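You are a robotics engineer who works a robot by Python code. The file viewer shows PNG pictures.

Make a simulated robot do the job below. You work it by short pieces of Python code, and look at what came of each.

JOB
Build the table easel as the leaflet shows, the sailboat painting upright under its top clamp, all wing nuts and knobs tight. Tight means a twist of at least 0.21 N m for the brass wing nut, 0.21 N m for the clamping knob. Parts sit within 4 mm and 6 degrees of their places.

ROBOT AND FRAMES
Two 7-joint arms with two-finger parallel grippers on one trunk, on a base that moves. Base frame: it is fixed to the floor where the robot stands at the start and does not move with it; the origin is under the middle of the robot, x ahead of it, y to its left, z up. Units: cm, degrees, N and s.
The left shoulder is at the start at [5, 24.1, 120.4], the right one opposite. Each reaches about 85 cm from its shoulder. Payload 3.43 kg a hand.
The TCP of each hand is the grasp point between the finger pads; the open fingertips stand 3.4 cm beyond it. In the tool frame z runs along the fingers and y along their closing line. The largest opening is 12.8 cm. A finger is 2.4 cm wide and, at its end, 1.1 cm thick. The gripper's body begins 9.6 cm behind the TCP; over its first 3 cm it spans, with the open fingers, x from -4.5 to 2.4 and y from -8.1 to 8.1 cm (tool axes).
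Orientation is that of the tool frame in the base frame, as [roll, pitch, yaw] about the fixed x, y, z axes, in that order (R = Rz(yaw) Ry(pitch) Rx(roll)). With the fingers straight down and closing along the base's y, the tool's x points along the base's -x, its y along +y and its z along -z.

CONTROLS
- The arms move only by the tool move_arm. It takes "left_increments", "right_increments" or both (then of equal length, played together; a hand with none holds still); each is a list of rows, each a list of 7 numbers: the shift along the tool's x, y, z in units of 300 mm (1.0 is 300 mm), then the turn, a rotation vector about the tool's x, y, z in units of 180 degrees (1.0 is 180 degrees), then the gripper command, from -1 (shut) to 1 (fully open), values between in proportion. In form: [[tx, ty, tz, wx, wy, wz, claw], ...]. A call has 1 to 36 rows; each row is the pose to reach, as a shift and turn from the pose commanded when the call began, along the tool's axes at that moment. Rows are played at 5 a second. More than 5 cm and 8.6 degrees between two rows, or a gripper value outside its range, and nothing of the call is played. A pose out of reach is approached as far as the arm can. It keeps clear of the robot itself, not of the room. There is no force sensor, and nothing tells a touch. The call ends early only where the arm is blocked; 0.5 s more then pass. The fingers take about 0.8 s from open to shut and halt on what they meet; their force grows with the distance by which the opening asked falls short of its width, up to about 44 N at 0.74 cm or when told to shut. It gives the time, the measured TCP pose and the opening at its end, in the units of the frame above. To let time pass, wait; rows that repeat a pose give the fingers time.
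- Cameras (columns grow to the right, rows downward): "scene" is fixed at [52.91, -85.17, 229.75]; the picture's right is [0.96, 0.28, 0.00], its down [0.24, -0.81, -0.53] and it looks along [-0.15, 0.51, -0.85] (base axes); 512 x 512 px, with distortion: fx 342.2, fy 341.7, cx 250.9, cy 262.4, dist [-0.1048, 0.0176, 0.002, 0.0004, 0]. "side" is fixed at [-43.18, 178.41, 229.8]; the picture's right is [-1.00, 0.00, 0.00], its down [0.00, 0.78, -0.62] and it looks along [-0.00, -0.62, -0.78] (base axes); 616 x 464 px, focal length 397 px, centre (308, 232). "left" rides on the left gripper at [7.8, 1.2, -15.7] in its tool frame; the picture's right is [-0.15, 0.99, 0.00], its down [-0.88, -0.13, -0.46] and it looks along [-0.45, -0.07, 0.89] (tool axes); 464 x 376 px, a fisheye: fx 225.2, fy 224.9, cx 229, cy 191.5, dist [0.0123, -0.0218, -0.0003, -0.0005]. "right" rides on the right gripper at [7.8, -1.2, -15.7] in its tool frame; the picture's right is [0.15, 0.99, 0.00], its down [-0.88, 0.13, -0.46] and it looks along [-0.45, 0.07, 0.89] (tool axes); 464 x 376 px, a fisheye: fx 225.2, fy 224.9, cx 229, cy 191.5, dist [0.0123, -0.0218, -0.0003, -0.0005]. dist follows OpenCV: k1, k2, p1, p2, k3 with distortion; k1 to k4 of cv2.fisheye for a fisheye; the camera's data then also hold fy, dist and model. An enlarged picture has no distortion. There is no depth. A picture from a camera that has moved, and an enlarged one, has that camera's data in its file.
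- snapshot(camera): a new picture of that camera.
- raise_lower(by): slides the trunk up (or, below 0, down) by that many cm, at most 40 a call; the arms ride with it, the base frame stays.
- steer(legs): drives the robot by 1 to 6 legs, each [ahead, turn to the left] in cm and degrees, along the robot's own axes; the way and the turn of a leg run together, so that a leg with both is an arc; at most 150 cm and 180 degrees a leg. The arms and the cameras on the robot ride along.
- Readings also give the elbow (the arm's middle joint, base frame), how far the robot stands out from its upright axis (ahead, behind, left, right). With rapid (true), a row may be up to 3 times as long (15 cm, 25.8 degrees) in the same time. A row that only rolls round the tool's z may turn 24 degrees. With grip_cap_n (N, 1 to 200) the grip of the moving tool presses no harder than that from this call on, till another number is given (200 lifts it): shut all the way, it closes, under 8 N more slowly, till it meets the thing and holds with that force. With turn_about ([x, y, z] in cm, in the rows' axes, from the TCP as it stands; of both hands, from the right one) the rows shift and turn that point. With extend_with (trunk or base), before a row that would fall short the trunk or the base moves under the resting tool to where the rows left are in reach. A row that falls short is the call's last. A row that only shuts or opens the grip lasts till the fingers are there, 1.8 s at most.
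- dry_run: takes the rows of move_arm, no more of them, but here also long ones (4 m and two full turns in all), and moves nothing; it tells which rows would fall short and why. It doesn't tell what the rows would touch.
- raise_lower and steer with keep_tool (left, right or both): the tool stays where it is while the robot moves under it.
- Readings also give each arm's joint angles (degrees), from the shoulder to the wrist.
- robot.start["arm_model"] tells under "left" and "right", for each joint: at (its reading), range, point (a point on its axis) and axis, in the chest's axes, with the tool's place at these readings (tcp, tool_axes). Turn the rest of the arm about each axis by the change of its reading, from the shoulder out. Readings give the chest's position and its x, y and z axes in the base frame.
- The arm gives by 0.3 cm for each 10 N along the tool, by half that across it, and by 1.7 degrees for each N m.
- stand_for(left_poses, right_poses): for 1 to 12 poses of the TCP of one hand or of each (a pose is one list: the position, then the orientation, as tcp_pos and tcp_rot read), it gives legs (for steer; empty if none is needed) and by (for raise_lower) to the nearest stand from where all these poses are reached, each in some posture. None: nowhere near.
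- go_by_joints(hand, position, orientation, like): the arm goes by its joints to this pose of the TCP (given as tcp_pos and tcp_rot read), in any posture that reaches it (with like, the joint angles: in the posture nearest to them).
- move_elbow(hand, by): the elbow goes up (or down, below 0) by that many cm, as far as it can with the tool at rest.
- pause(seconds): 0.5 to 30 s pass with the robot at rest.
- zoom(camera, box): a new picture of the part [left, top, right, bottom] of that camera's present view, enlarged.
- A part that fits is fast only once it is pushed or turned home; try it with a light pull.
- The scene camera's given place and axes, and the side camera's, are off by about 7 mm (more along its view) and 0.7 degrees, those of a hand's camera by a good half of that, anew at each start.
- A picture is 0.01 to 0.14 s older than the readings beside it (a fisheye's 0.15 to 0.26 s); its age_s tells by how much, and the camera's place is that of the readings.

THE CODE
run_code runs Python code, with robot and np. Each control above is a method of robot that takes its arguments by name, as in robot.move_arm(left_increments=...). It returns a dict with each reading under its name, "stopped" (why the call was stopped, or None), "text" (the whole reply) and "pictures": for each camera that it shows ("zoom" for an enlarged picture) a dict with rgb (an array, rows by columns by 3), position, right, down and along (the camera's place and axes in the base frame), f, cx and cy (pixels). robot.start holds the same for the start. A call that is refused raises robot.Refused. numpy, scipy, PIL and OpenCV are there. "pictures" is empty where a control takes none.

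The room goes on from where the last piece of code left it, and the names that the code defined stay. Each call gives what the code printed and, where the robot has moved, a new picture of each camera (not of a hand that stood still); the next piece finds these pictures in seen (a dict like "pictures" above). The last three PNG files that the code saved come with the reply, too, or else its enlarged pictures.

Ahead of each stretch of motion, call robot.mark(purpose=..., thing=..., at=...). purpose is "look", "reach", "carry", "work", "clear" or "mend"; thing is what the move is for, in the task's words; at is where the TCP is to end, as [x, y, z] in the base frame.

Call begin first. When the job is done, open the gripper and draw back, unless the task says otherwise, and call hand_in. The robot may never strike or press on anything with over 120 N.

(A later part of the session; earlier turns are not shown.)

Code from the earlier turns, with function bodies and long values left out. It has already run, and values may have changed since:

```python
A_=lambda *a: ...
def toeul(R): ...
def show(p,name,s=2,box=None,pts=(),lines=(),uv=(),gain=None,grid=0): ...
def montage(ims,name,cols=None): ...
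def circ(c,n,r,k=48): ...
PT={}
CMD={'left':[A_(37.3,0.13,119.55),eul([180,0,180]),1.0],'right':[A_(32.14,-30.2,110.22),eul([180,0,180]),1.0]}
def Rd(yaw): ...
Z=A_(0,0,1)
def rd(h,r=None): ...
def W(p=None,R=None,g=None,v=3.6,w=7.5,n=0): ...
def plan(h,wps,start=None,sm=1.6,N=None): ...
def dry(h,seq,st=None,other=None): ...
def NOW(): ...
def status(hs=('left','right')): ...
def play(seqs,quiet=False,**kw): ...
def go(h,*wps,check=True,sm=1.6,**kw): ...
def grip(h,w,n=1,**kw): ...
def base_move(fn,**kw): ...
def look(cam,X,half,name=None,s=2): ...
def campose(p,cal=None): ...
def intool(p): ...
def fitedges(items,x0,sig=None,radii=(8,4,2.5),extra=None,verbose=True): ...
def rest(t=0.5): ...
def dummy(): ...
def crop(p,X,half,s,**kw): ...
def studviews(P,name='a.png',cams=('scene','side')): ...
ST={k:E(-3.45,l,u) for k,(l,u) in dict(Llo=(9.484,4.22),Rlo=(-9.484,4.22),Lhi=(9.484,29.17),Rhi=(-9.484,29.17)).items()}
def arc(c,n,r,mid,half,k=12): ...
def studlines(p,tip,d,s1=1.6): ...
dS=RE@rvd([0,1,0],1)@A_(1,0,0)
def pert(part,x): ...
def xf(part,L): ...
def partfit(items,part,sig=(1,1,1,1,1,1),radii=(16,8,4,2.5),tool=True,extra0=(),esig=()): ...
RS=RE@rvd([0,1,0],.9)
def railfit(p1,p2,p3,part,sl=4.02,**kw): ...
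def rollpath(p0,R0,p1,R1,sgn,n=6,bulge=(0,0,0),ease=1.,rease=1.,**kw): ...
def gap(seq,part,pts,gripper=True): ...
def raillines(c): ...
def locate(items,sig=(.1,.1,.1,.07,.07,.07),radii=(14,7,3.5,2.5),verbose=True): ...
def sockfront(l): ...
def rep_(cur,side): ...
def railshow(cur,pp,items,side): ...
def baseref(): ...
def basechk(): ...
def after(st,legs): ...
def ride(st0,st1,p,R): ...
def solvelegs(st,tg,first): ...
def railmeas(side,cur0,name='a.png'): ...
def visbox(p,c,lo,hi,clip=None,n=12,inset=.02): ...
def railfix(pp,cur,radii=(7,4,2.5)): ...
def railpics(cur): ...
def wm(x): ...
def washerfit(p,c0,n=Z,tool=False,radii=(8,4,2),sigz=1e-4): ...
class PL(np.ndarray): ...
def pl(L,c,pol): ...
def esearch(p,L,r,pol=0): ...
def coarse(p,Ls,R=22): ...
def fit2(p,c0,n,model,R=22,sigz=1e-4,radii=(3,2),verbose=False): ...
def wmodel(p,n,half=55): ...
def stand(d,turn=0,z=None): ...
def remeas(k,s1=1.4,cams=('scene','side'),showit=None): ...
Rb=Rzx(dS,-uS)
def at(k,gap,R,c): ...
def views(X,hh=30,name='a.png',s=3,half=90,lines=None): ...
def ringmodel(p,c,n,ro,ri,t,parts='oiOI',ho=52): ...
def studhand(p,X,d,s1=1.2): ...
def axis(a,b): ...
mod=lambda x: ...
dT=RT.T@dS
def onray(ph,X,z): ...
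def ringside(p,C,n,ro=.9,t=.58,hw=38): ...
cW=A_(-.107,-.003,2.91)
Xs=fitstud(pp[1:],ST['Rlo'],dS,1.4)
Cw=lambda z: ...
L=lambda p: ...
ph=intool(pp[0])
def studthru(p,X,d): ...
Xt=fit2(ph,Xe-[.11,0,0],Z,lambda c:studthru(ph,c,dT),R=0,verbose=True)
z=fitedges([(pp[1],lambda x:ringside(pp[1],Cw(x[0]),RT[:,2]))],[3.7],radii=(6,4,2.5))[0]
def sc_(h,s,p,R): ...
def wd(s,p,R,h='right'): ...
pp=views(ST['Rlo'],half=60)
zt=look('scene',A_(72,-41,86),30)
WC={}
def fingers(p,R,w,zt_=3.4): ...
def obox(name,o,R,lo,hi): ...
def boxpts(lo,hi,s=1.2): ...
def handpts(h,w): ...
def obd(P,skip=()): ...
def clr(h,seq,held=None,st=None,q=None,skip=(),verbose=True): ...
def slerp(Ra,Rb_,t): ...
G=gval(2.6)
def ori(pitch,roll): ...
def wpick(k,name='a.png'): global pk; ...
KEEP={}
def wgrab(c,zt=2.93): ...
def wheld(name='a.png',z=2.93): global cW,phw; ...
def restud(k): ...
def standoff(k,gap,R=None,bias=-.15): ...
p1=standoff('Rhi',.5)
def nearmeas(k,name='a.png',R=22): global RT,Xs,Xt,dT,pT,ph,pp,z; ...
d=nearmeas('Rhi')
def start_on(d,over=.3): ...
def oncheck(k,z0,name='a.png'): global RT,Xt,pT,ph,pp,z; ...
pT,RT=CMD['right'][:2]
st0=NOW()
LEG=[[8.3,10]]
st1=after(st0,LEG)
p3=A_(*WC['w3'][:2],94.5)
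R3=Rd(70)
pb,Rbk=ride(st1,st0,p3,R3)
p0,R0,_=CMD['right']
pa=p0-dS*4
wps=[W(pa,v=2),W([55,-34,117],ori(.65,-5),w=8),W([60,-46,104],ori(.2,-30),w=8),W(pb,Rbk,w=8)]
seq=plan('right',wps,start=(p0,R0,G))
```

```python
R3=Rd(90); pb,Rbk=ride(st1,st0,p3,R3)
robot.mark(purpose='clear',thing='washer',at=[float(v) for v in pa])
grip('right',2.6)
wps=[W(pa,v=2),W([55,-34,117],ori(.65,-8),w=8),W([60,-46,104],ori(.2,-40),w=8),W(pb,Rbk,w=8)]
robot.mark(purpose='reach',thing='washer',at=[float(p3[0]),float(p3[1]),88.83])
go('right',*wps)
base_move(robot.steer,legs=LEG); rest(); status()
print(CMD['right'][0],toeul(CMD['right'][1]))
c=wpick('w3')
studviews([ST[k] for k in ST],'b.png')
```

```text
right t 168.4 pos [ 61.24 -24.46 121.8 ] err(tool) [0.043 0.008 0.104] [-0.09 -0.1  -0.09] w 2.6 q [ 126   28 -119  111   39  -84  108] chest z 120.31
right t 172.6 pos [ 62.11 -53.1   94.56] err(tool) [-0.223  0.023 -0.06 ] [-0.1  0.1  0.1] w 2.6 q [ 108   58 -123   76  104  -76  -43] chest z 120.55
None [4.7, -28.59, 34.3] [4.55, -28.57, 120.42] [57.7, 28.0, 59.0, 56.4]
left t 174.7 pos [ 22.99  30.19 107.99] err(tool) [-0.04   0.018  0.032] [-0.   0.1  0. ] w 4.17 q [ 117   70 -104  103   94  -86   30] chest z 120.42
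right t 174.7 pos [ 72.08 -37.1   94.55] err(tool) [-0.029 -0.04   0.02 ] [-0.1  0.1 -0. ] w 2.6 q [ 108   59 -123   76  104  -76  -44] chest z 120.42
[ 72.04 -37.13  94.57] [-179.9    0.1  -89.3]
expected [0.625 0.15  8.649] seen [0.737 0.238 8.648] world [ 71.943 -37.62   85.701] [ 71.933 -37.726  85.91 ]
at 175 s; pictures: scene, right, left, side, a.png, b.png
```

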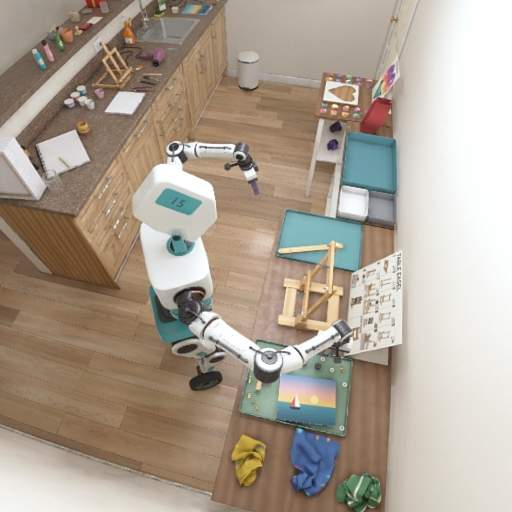

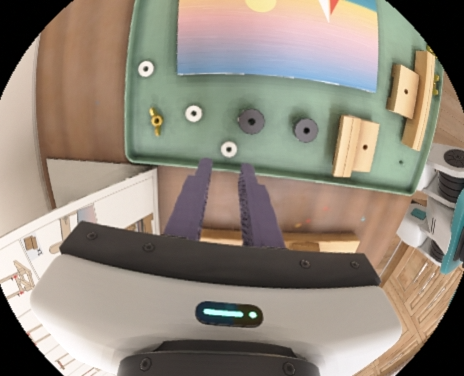

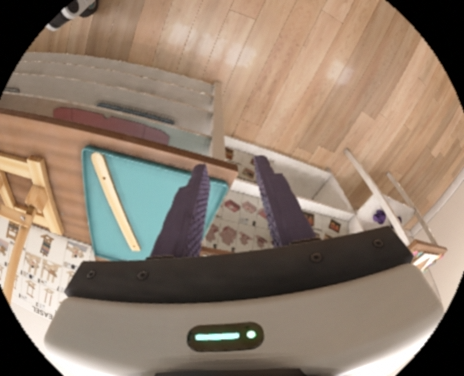

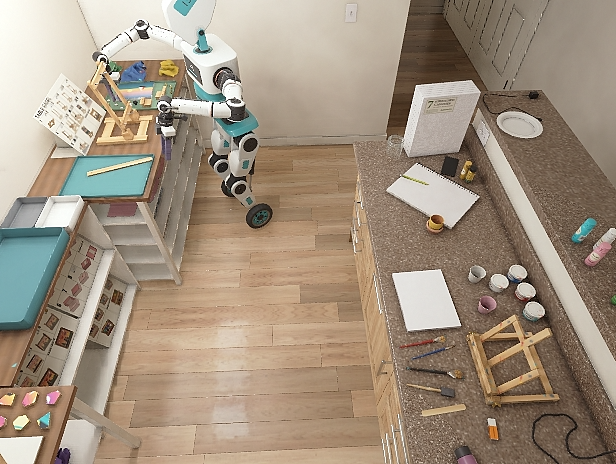

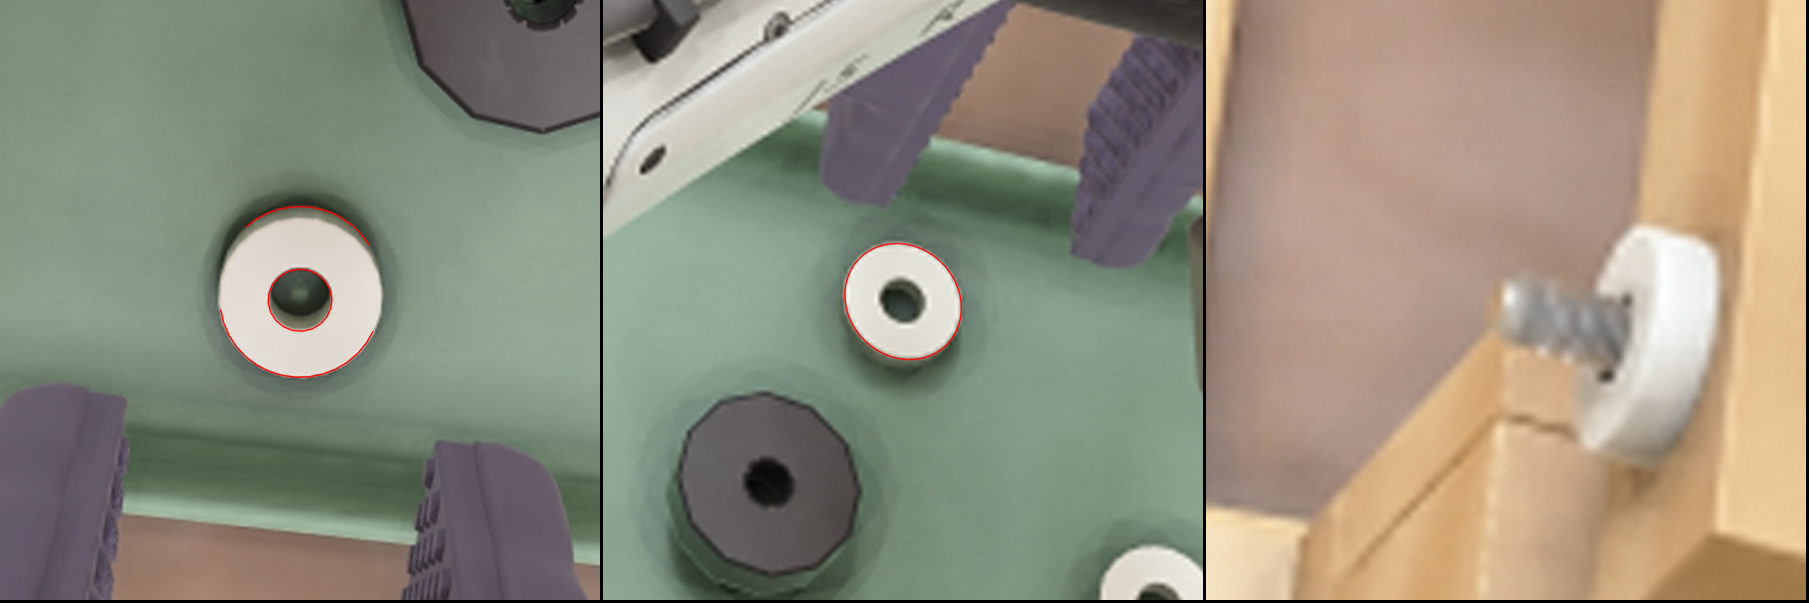

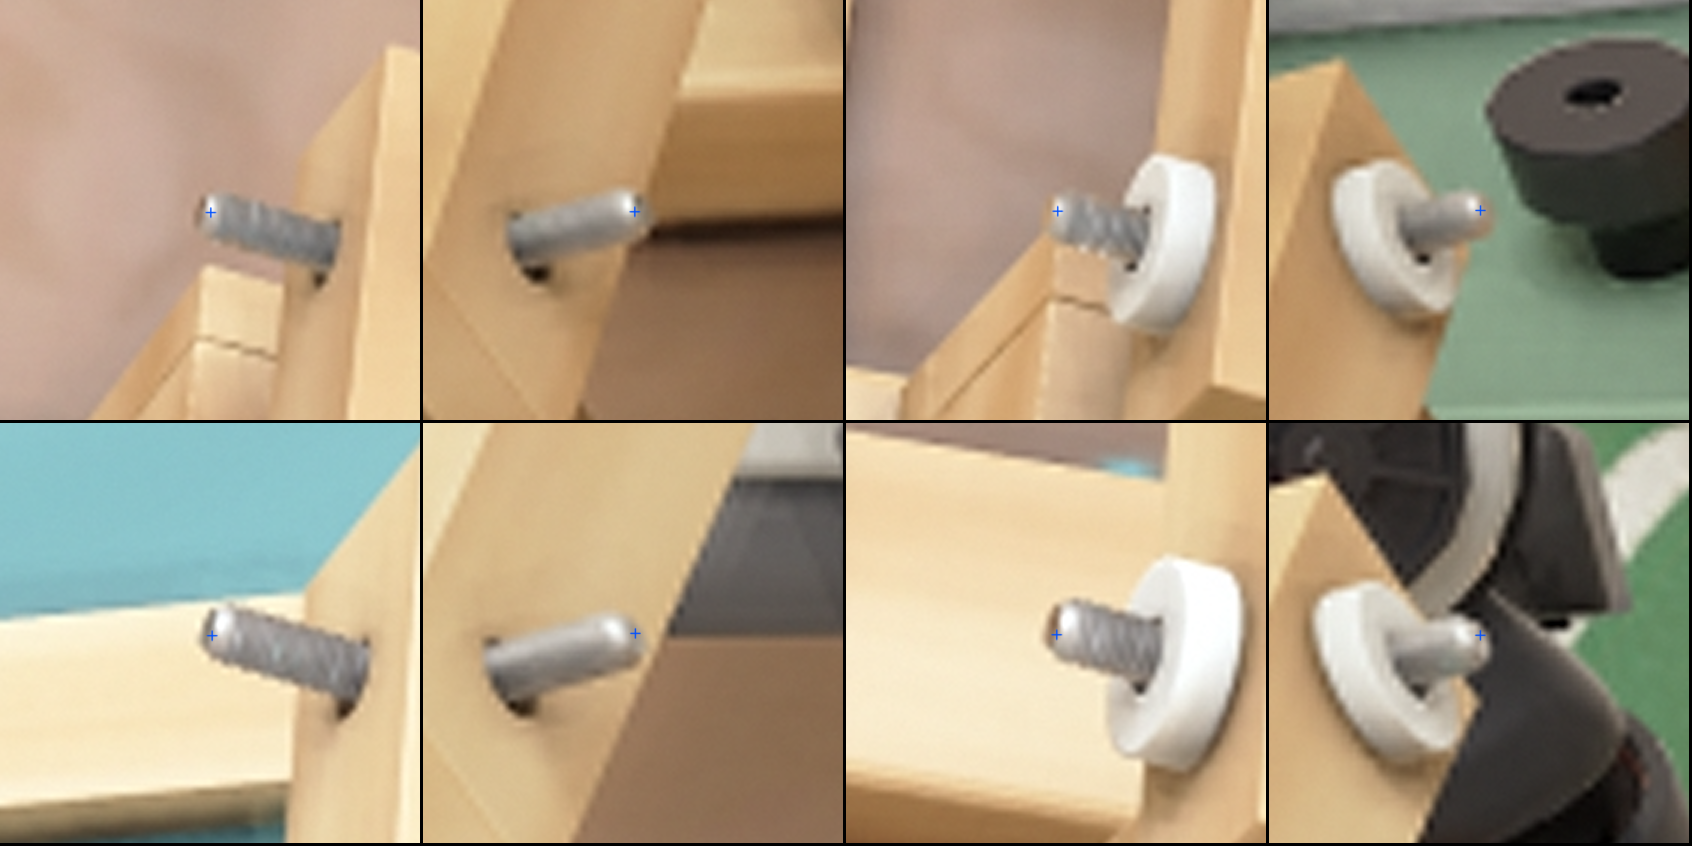

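```python
wgrab(c-[0.03,0.03,0],3.02); wheld(); print(cW)
restud('Llo')
p0,R0,_=CMD['right']; p1=standoff('Llo',.5)
wps=[W(p0+[0,0,4],v=2.5),W([62,-38.5,97.5],ori(.12,-45),w=8),W([50,-31,100],ori(.55,-5),w=8),W([46,-16,100],ori(.95,0),w=8),W(p1-dS*4,Rb,w=8),W(p1,v=1.2)]
seq=plan('right',wps); print(dry('right',seq)); tr,o=clr('right',seq)
```

```text
right t 176.6 pos [ 71.89 -37.79  88.97] err(tool) [-0.039 -0.041 -0.03 ] [ 0.   0.1 -0. ] w 2.6 q [ 101   59 -123   75  102  -69  -44] chest z 120.42
right t 177.7 pos [ 71.89 -37.79  88.97] err(tool) [-0.039 -0.041 -0.03 ] [0. 0. 0.] w 1.62 q [ 101   59 -123   75  102  -69  -44] chest z 120.42
fit [ 0.042 -0.006  2.936 -0.005  0.024] sd [0.012 0.005 0.031 0.007 0.011] n 76 / 76 mad 0.36
[ 0.054 -0.006  2.936]
Llo moved [ 0.    -0.007 -0.018]
right hand would fall short: row 13, 14, 15, 16, 17, 18, 19, 20, 21 (row 13: joint 4 at its end (1 is at the shoulder); short by 1.9 cm and 7.0 degrees; another posture of the arm reaches the last pose; with extend_with the robot looks for a place from which the rows are in reach)
0 [ 71.8 -37.8  89.8] [ 102   59 -123   76  102  -70  -44] m 24 e0.0 fing 1.0 table;
1 [ 71.7 -37.8  91.7] [ 105   60 -122   77  102  -73  -43] m 24 e0.0 fing 1.4 k2;
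2 [ 70.8 -37.9  93.3] [ 108   62 -122   82  100  -74  -37] m 24 e0.0 fing 2.4 k2;
3 [ 69.1 -38.   94.2] [ 111   66 -123   89   97  -74  -25] m 23 e0.0 fing 3.2 k2;
4 [ 67.2 -38.1  95.1] [ 114   70 -124   96   94  -75  -13] m 23 e0.0 fing 4.0 k2;
5 [ 65.4 -38.3  95.9] [ 117   73 -124  103   91  -76   -1] m 23 e0.0 fing 4.4 clamp;
6 [ 63.6 -38.4  96.8] [ 119   75 -124  109   88  -78   10] m 23 e0.0 fing 3.7 clamp;
7 [ 61.7 -38.1  97.5] [ 121   78 -124  116   85  -79   22] m 23 e0.0 fing 3.7 clamp;
8 [ 59.9 -37.2  97.9] [ 121   80 -123  123   79  -79   34] m 20 e0.0 fing 4.2 clamp;
9 [ 58.1 -36.1  98.3] [ 122   81 -123  131   73  -79   48] m 13 e0.0 fing 4.8 clamp;
10 [ 56.3 -34.9  98.7] [ 121   80 -124  138   66  -80   62] m 6 e0.0 fing 5.4 clamp;
11 [ 54.5 -33.8  99.1] [ 120   77 -124  143   59  -82   78] m 1 e0.7 fing 5.3 raillo;
12 [ 52.7 -32.7  99.4] [ 118   71 -124  143   53  -87   95] m 1 e4.3 fing 5.5 raillo;
13 [ 50.9 -31.4  99.8] [ 114   62 -123  143   49  -94  113] m 1 e6.7 fing 5.7 stRlo;
14 [ 49.6 -29.2 100. ] [ 109   48 -122  143   47 -103  129] m 1 e6.3 fing 5.6 stRlo;
15 [ 48.6 -25.9 100. ] [ 104   33 -120  143   46 -112  141] m 1 e3.4 fing 5.9 stRlo;
16 [ 47.7 -22.6 100. ] [ 106   17 -125  143   50 -114  153] m 1 e0.2 fing 5.6 stClo;
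17 [ 46.8 -19.2 100. ] [ 108    2 -129  135   56 -114  163] m 1 e0.1 fing 4.6 stClo;
18 [ 46.4 -15.8  99.9] [ 109   -7 -132  127   58 -114  165] m 1 e0.0 fing 4.8 stClo;
19 [ 46.8 -12.4  99.6] [ 107  -11 -132  119   57 -113  162] m 1 e0.0 fing 4.3 stClo;
20 [47.6 -9.1 99.1] [ 106  -14 -133  111   56 -111  158] m 4 e0.0 fing 5.5 stLlo;
21 [48.6 -7.  98.8] [ 105  -15 -134  105   55 -108  155] m 6 e0.0 fing 4.3 stLlo;
22 [49.7 -6.5 98.5] [ 105  -15 -135  104   54 -107  154] m 8 e0.0 fing 3.2 stLlo;
23 [50.8 -6.4 98.2] [ 105  -14 -136  103   53 -105  153] m 9 e0.0 fing 2.0 stLlo;
24 [51.7 -6.3 98. ] [ 105  -13 -137  102   52 -104  153] m 9 e0.0 fing 1.1 stLlo;
25 [52.1 -6.3 97.9] [ 105  -13 -138  102   52 -103  152] m 9 e0.0 fing 0.8 stLlo;
at 178 s; pictures: scene, right, side, a.png
```

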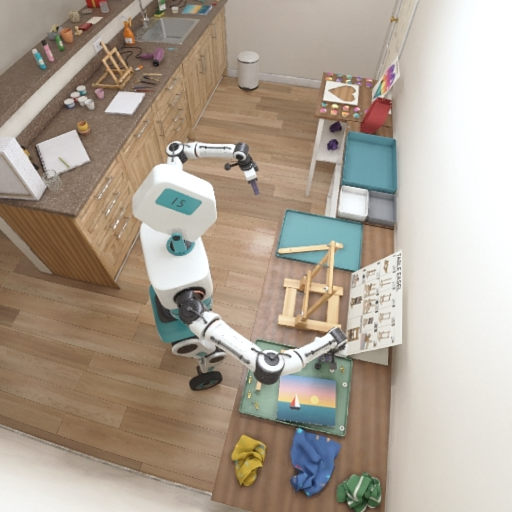

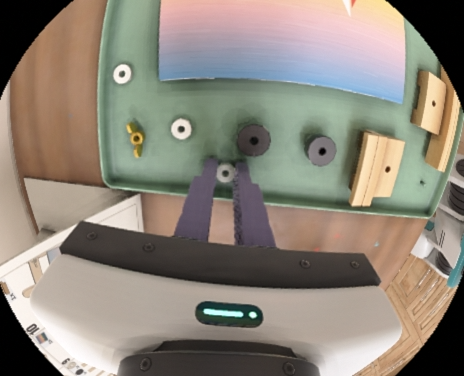

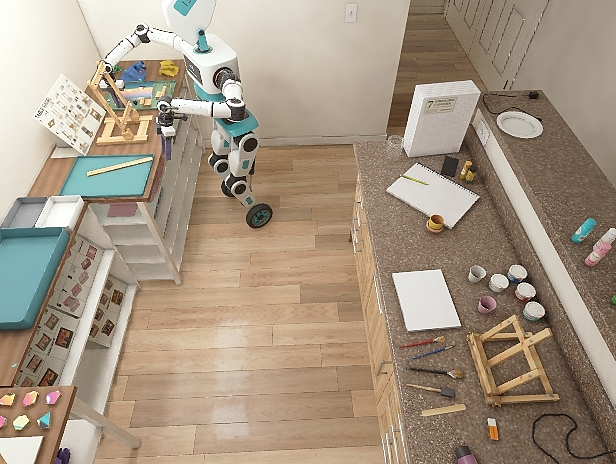

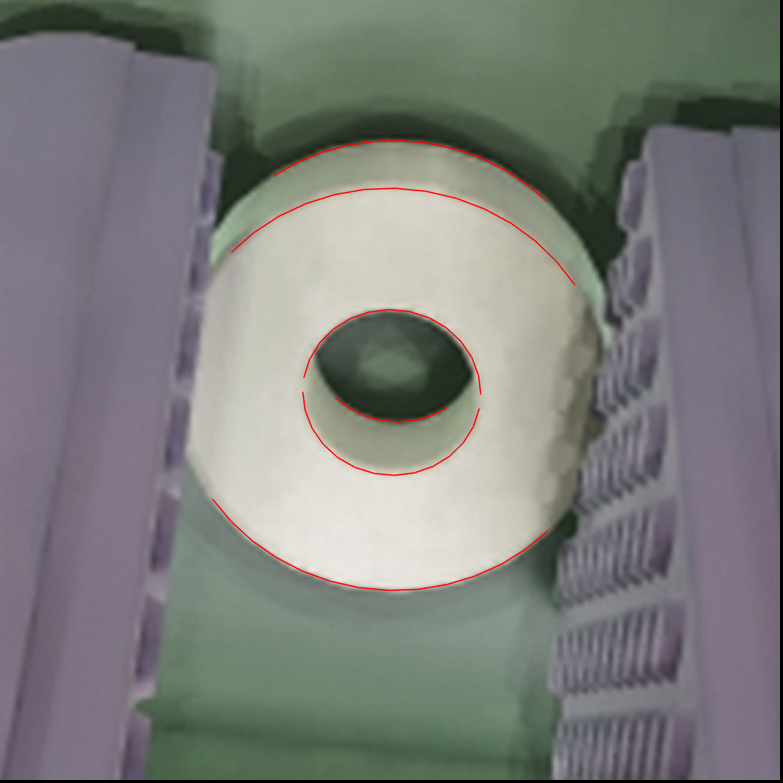

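```python
wps=[W(p0+[0,0,4],v=2.5),W([62,-38.5,97.5],ori(.03,-48),w=8),W([52,-32,99],ori(.12,-8),w=8),W([47.5,-19,100],ori(.5,0),w=8),W(p1-dS*4,Rb,w=8),W(p1,v=1.2)]
seq=plan('right',wps); print(dry('right',seq)); tr,o=clr('right',seq); dummy()
```

```text
every row is in reach
0 [ 71.8 -37.8  89.8] [ 102   59 -123   76  102  -70  -44] m 24 e0.0 fing 1.1 table;
1 [ 71.7 -37.8  91.8] [ 105   60 -122   77  102  -73  -43] m 24 e0.0 fing 1.4 k2;
2 [ 70.5 -37.9  93.5] [ 108   62 -122   82  101  -75  -36] m 24 e0.0 fing 2.6 k2;
3 [ 68.5 -38.1  94.5] [ 111   65 -123   88   99  -76  -24] m 23 e0.0 fing 3.4 k2;
4 [ 66.4 -38.2  95.4] [ 114   69 -123   95   97  -78  -12] m 23 e0.0 fing 4.4 k2; body 6.0 upR;
5 [ 64.4 -38.3  96.4] [ 117   71 -124  101   95  -80   -1] m 23 e0.0 fing 3.8 clamp;
6 [ 62.3 -38.2  97.3] [ 119   74 -123  107   94  -81   11] m 23 e0.0 fing 3.7 clamp;
7 [ 60.3 -37.4  97.8] [ 120   75 -123  112   93  -82   23] m 23 e0.0 fing 4.2 clamp;
8 [ 58.3 -36.1  98.1] [ 121   74 -123  117   91  -81   37] m 24 e0.0 fing 4.5 clamp;
9 [ 56.3 -34.8  98.3] [ 121   73 -123  122   90  -81   50] m 22 e0.0 fing 4.9 clamp;
10 [ 54.4 -33.5  98.6] [ 122   71 -122  126   89  -81   64] m 17 e0.0 fing 5.7 clamp;
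11 [ 52.5 -32.   98.9] [ 122   68 -122  130   88  -81   79] m 13 e0.0 
12 [ 51.1 -29.3  99.2] [ 121   61 -121  134   83  -80   94] m 9 e0.0 fing 5.3 stRlo;
13 [ 49.9 -25.9  99.5] [ 120   51 -120  137   76  -81  110] m 7 e0.0 fing 5.4 stRlo;
14 [ 48.7 -22.5  99.7] [ 118   38 -119  137   71  -84  125] m 7 e0.0 fing 5.3 stClo;
15 [ 47.8 -19.3  99.9] [ 116   26 -118  134   68  -90  136] m 9 e0.0 fing 3.8 stClo;
16 [ 47.6 -16.5  99.8] [ 114   16 -120  131   64  -95  144] m 13 e0.0 fing 3.5 stClo;
17 [ 47.8 -14.   99.5] [ 111    8 -122  126   60 -100  148] m 15 e0.0 fing 3.0 stClo;
18 [ 47.9 -11.4  99.3] [ 109   -1 -125  119   58 -104  151] m 10 e0.0 fing 3.5 stClo;
19 [48.1 -8.8 99. ] [ 106   -8 -129  112   55 -108  153] m 6 e0.0 fing 4.9 stLlo;
20 [48.6 -7.  98.8] [ 104  -13 -132  106   53 -110  153] m 5 e0.0 fing 4.3 stLlo;
21 [49.6 -6.5 98.5] [ 103  -13 -134  104   52 -109  152] m 6 e0.0 fing 3.3 stLlo;
22 [50.7 -6.4 98.3] [ 103  -12 -135  103   51 -107  152] m 7 e0.0 fing 2.1 stLlo;
23 [51.7 -6.3 98. ] [ 103  -12 -136  102   50 -106  151] m 9 e0.0 fing 1.1 stLlo;
24 [52.1 -6.3 97.9] [ 103  -11 -136  102   49 -105  151] m 9 e0.0 fing 0.8 stLlo;
at 178 s; pictures: scene, side, a.png
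```

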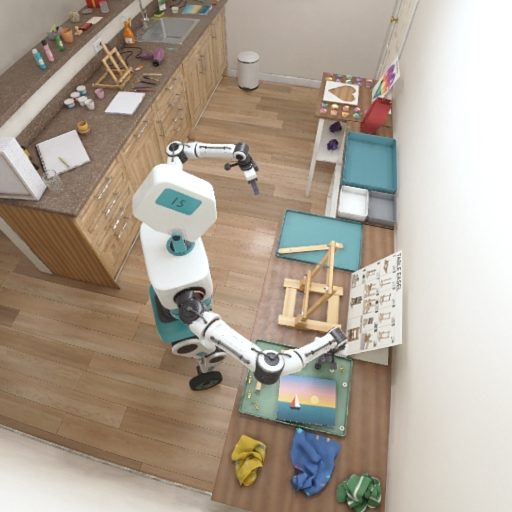

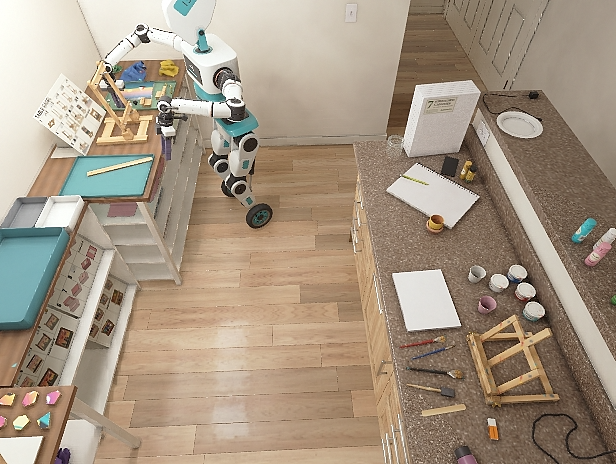

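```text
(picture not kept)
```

```python
robot.mark(purpose='carry',thing='washer',at=[float(v) for v in p1])
play({'right':seq}); rest()
d=nearmeas('Llo')
```

```text
right t 183.5 pos [52.36 -6.13 97.9 ] err(tool) [-0.024  0.112  0.26 ] [0.17 0.1  0.2 ] w 1.62 q [ 101   -9 -134  101   46 -107  148] chest z 120.54
stud - hole [-0.144 -0.113  0.324] by readings [-0.125 -0.051  0.378]
at 184 s; pictures: scene, right, side, a.png
```

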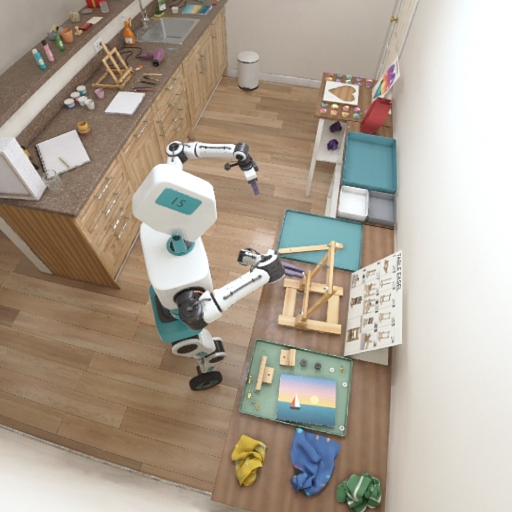

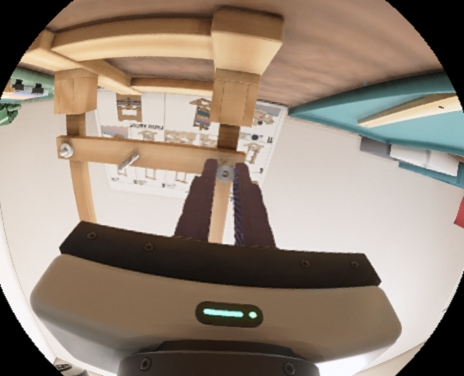

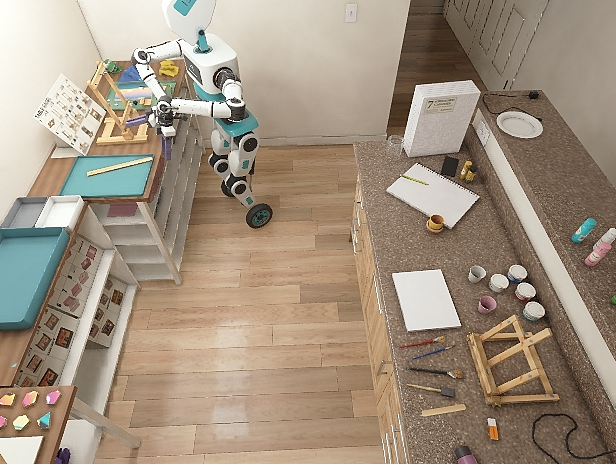

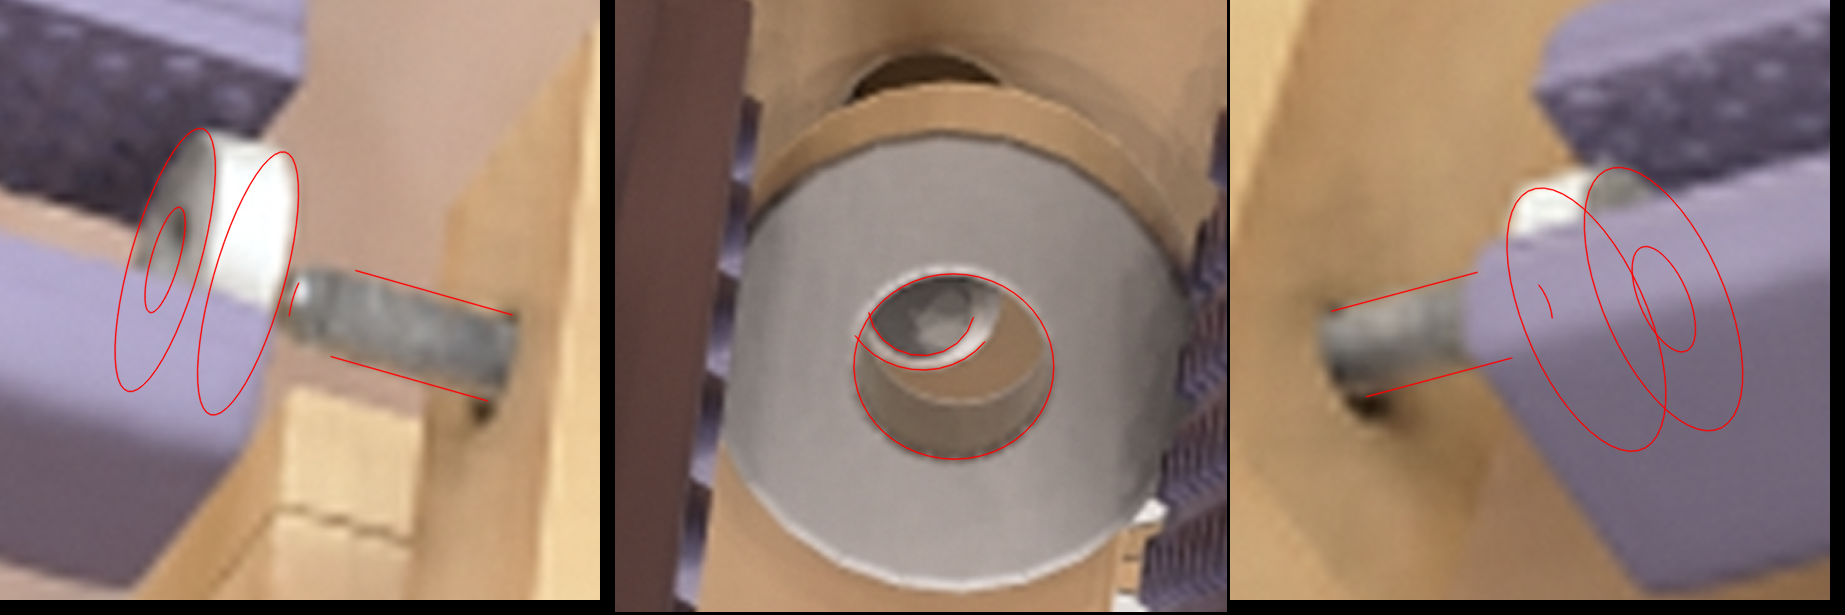

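```python
start_on(A_(-.11,-.11,.3)); oncheck('Llo',.3)
```

```text
right t 185.2 pos [52.82 -6.2  97.82] err(tool) [0.063 0.111 0.119] [ 0.07 -0.    0.18] w 1.62 q [ 101   -8 -134  101   46 -107  148] chest z 120.54
at 186 s; pictures: scene, right, side, a.png
```

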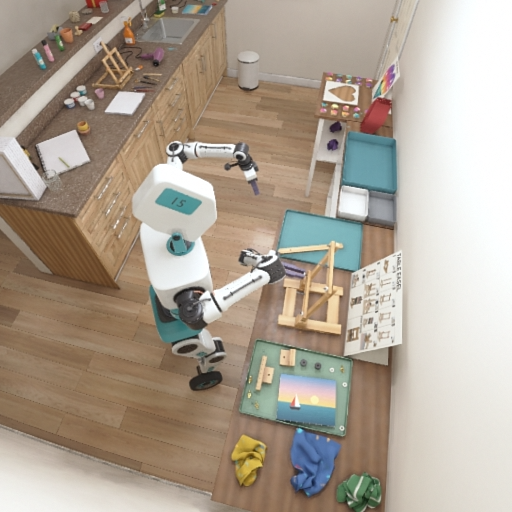

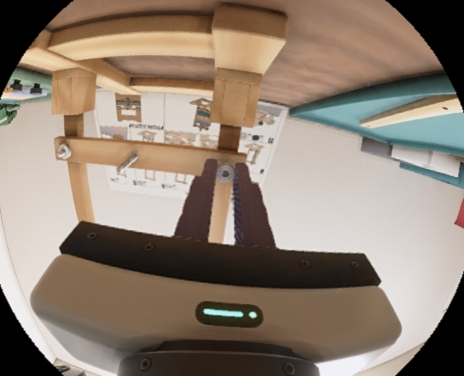

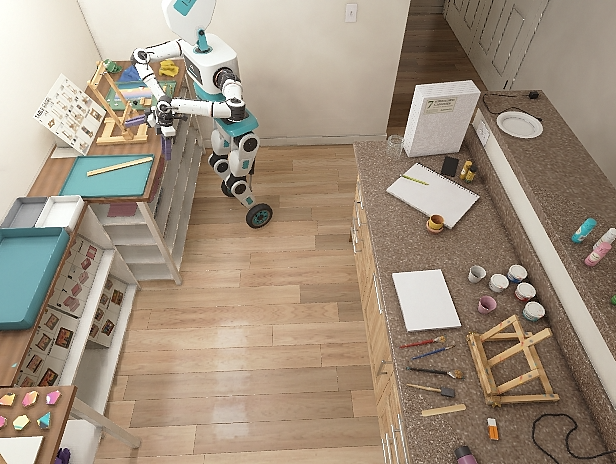

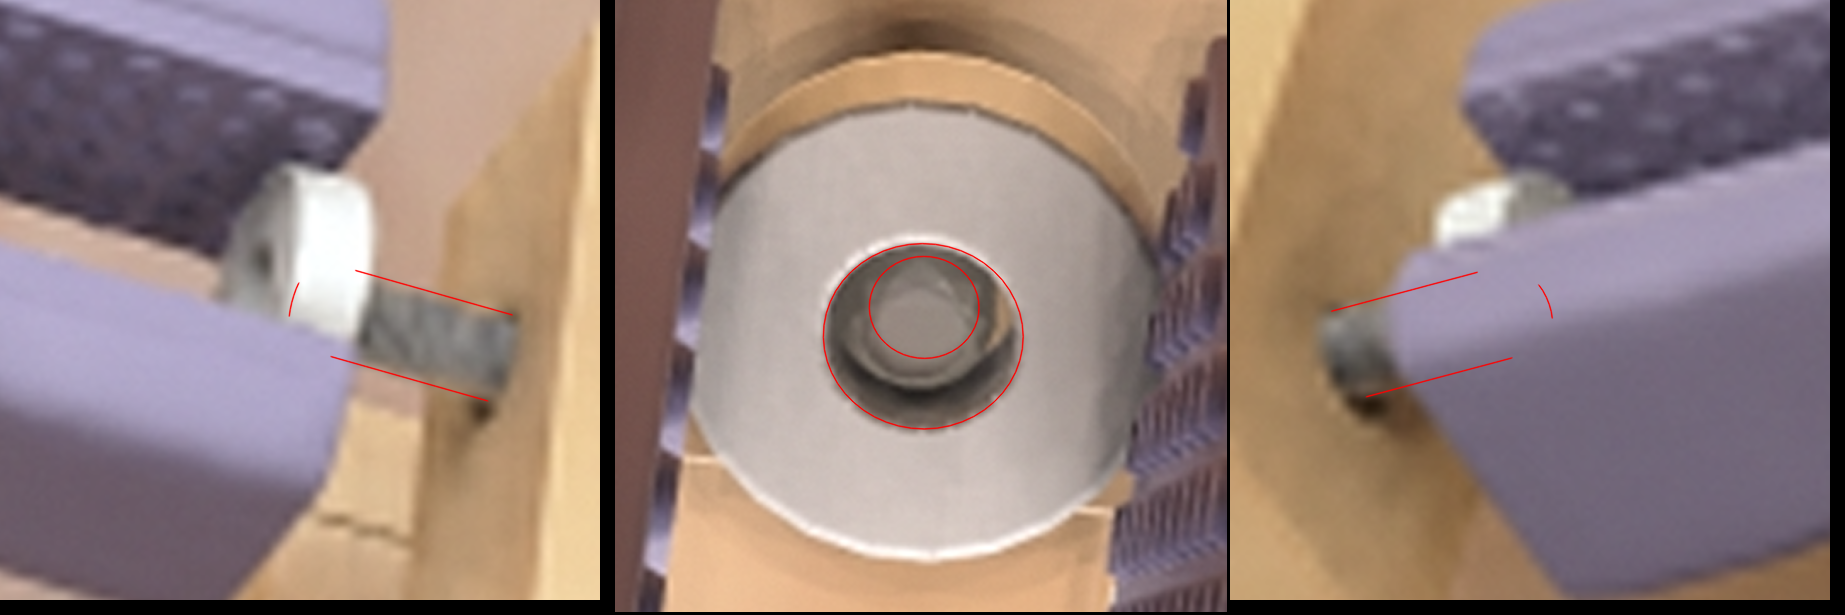

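```python
pT,RT=CMD['right'][:2]
go('right',W(pT+RT@A_(-.03,-.02,1.2),v=.4),sm=1); rest()
oncheck('Llo',1.5)
p0,R0,_=CMD['right']; pa=p0-dS*4.5; pw=A_(*WC['w4'][:2],92.3); R2=Rd(15)
wps=[W(pa,v=2),W([47.5,-19,100],ori(.5,0),w=8),W([52,-33,99],ori(.1,0),w=8),W([63,-40,97.5],ori(0,-5)),W(pw+[-1.5,0,1.5],R2),W(pw,v=2)]
seq=plan('right',wps,start=(p0,R0,G)); print(dry('right',seq)); tr,o=clr('right',seq)
```

```text
right t 186.9 pos [53.95 -6.26 97.57] err(tool) [ 0.084 -0.029  0.066] [0.17 0.3  0.18] w 1.62 q [ 101   -7 -135  100   44 -105  147] chest z 120.54
every row is in reach
0 [53.2 -6.3 97.8] [ 101   -8 -134  101   45 -106  148] m 8 e0.0 fing 0.9 stLlo; cam 5.6 table;
1 [51.6 -6.4 98.2] [ 101   -9 -133  102   46 -109  149] m 6 e0.0 fing 1.5 stLlo;
2 [50.  -7.1 98.6] [ 101   -9 -131  105   48 -111  149] m 4 e0.0 fing 2.9 stLlo;
3 [49.1 -9.  98.9] [ 104   -4 -127  112   51 -109  149] m 5 e0.0 fing 3.9 stLlo;
4 [ 48.7 -11.6  99.2] [ 106    3 -123  119   54 -106  148] m 9 e0.0 fing 2.4 stClo;
5 [ 48.3 -14.2  99.5] [ 108   11 -120  126   58 -102  145] m 13 e0.0 fing 2.5 stClo;
6 [ 47.9 -16.7  99.8] [ 110   19 -117  131   62  -97  141] m 13 e0.0 fing 3.3 stClo;
7 [ 47.9 -19.6  99.9] [ 112   29 -116  134   67  -92  135] m 9 e0.0 fing 3.7 stClo;
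8 [ 48.7 -22.8  99.7] [ 114   40 -116  137   71  -87  126] m 7 e0.0 fing 5.1 stClo;
9 [ 49.8 -26.2  99.5] [ 116   52 -117  137   76  -83  113] m 7 e0.0 fing 5.5 stRlo;
10 [ 50.9 -29.7  99.2] [ 118   62 -118  134   82  -82  100] m 9 e0.0 fing 5.3 stRlo;
11 [ 52.5 -32.7  99. ] [ 119   70 -119  130   88  -82   87] m 14 e0.0 fing 6.0 stRlo;
12 [ 55.1 -35.   98.6] [ 119   74 -120  124   90  -83   76] m 20 e0.0 fing 5.0 clamp; body 5.2 upR;
13 [ 58.1 -36.9  98.2] [ 119   75 -120  117   92  -84   66] m 26 e0.0 fing 4.6 clamp; body 3.4 upR;
14 [ 61.1 -38.7  97.7] [ 118   75 -121  109   94  -84   56] m 26 e0.0 fing 4.2 clamp; body 4.7 upR;
15 [ 64.3 -40.   97.1] [ 116   74 -121  100   96  -83   48] m 25 e0.0 fing 4.7 clamp;
16 [ 67.7 -40.5  96.1] [ 113   70 -121   91   98  -80   40] m 25 e0.0 fing 4.9 k2;
17 [ 71.1 -40.9  95. ] [ 110   66 -122   81  100  -78   33] m 25 e0.0 fing 3.8 k2;
18 [ 74.1 -41.2  93.9] [ 106   61 -121   70  103  -77   25] m 25 e0.0 fing 2.9 k2;
19 [ 76.  -41.3  92.8] [ 103   58 -121   63  105  -75   21] m 26 e0.0 fing 3.3 k2;
20 [ 76.5 -41.3  92.3] [ 101   57 -121   61  106  -75   20] m 26 e0.0 fing 3.5 k2;
at 187 s; pictures: scene, right, side, a.png
```

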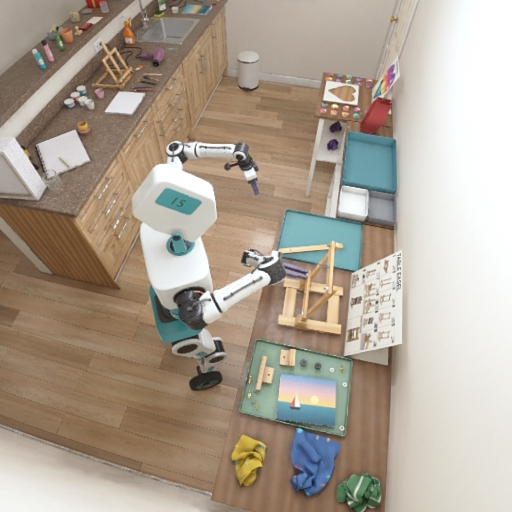

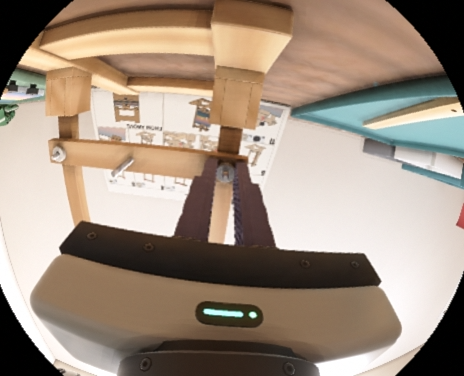

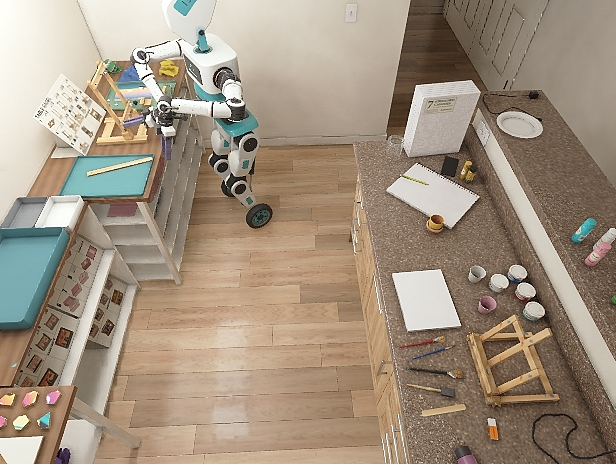

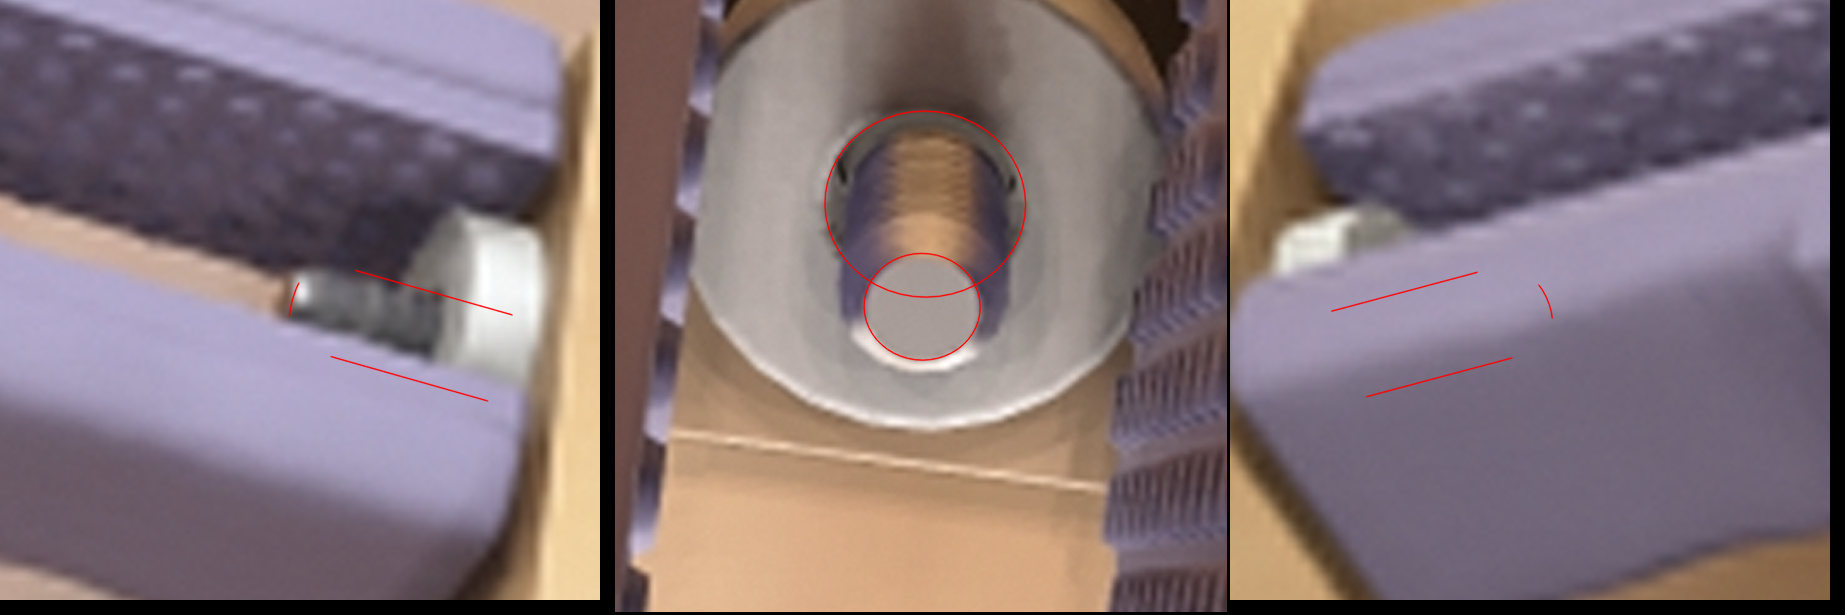

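```python
robot.mark(purpose='clear',thing='washer',at=[float(v) for v in pa])
grip('right',2.6)
wps=[W(pa,v=2),W([47.3,-19,100.3],ori(.5,0),w=8),W([52,-34,99],ori(.1,0),w=8),W([63,-41,97.5],ori(0,-5)),W(pw+[-1.5,0,1.5],R2),W(pw,v=2)]
robot.mark(purpose='reach',thing='washer',at=[float(pw[0]),float(pw[1]),88.83])
go('right',*wps); rest()
c=wpick('w4')
KEEP['w4_n4']=look('right',PT['n4'],22); show(KEEP['w4_n4'],'b.png',2);
```

```text
right t 188.2 pos [54.15 -6.07 97.61] err(tool) [-0.003  0.143  0.268] [ 0.27 -0.    0.22] w 2.63 q [ 101   -7 -135  100   44 -105  147] chest z 120.54
right t 193.1 pos [ 76.33 -41.28  92.2 ] err(tool) [0.113 0.049 0.1  ] [-0.   0.2  0.1] w 2.63 q [ 101   57 -120   61  106  -76   20] chest z 120.51
expected [-0.059 -0.015  6.34 ] seen [-0.046 -0.178  6.34 ] world [ 76.543 -41.331  85.821] [ 76.452 -41.298  85.91 ]
at 194 s; pictures: scene, right, side, a.png, b.png
```

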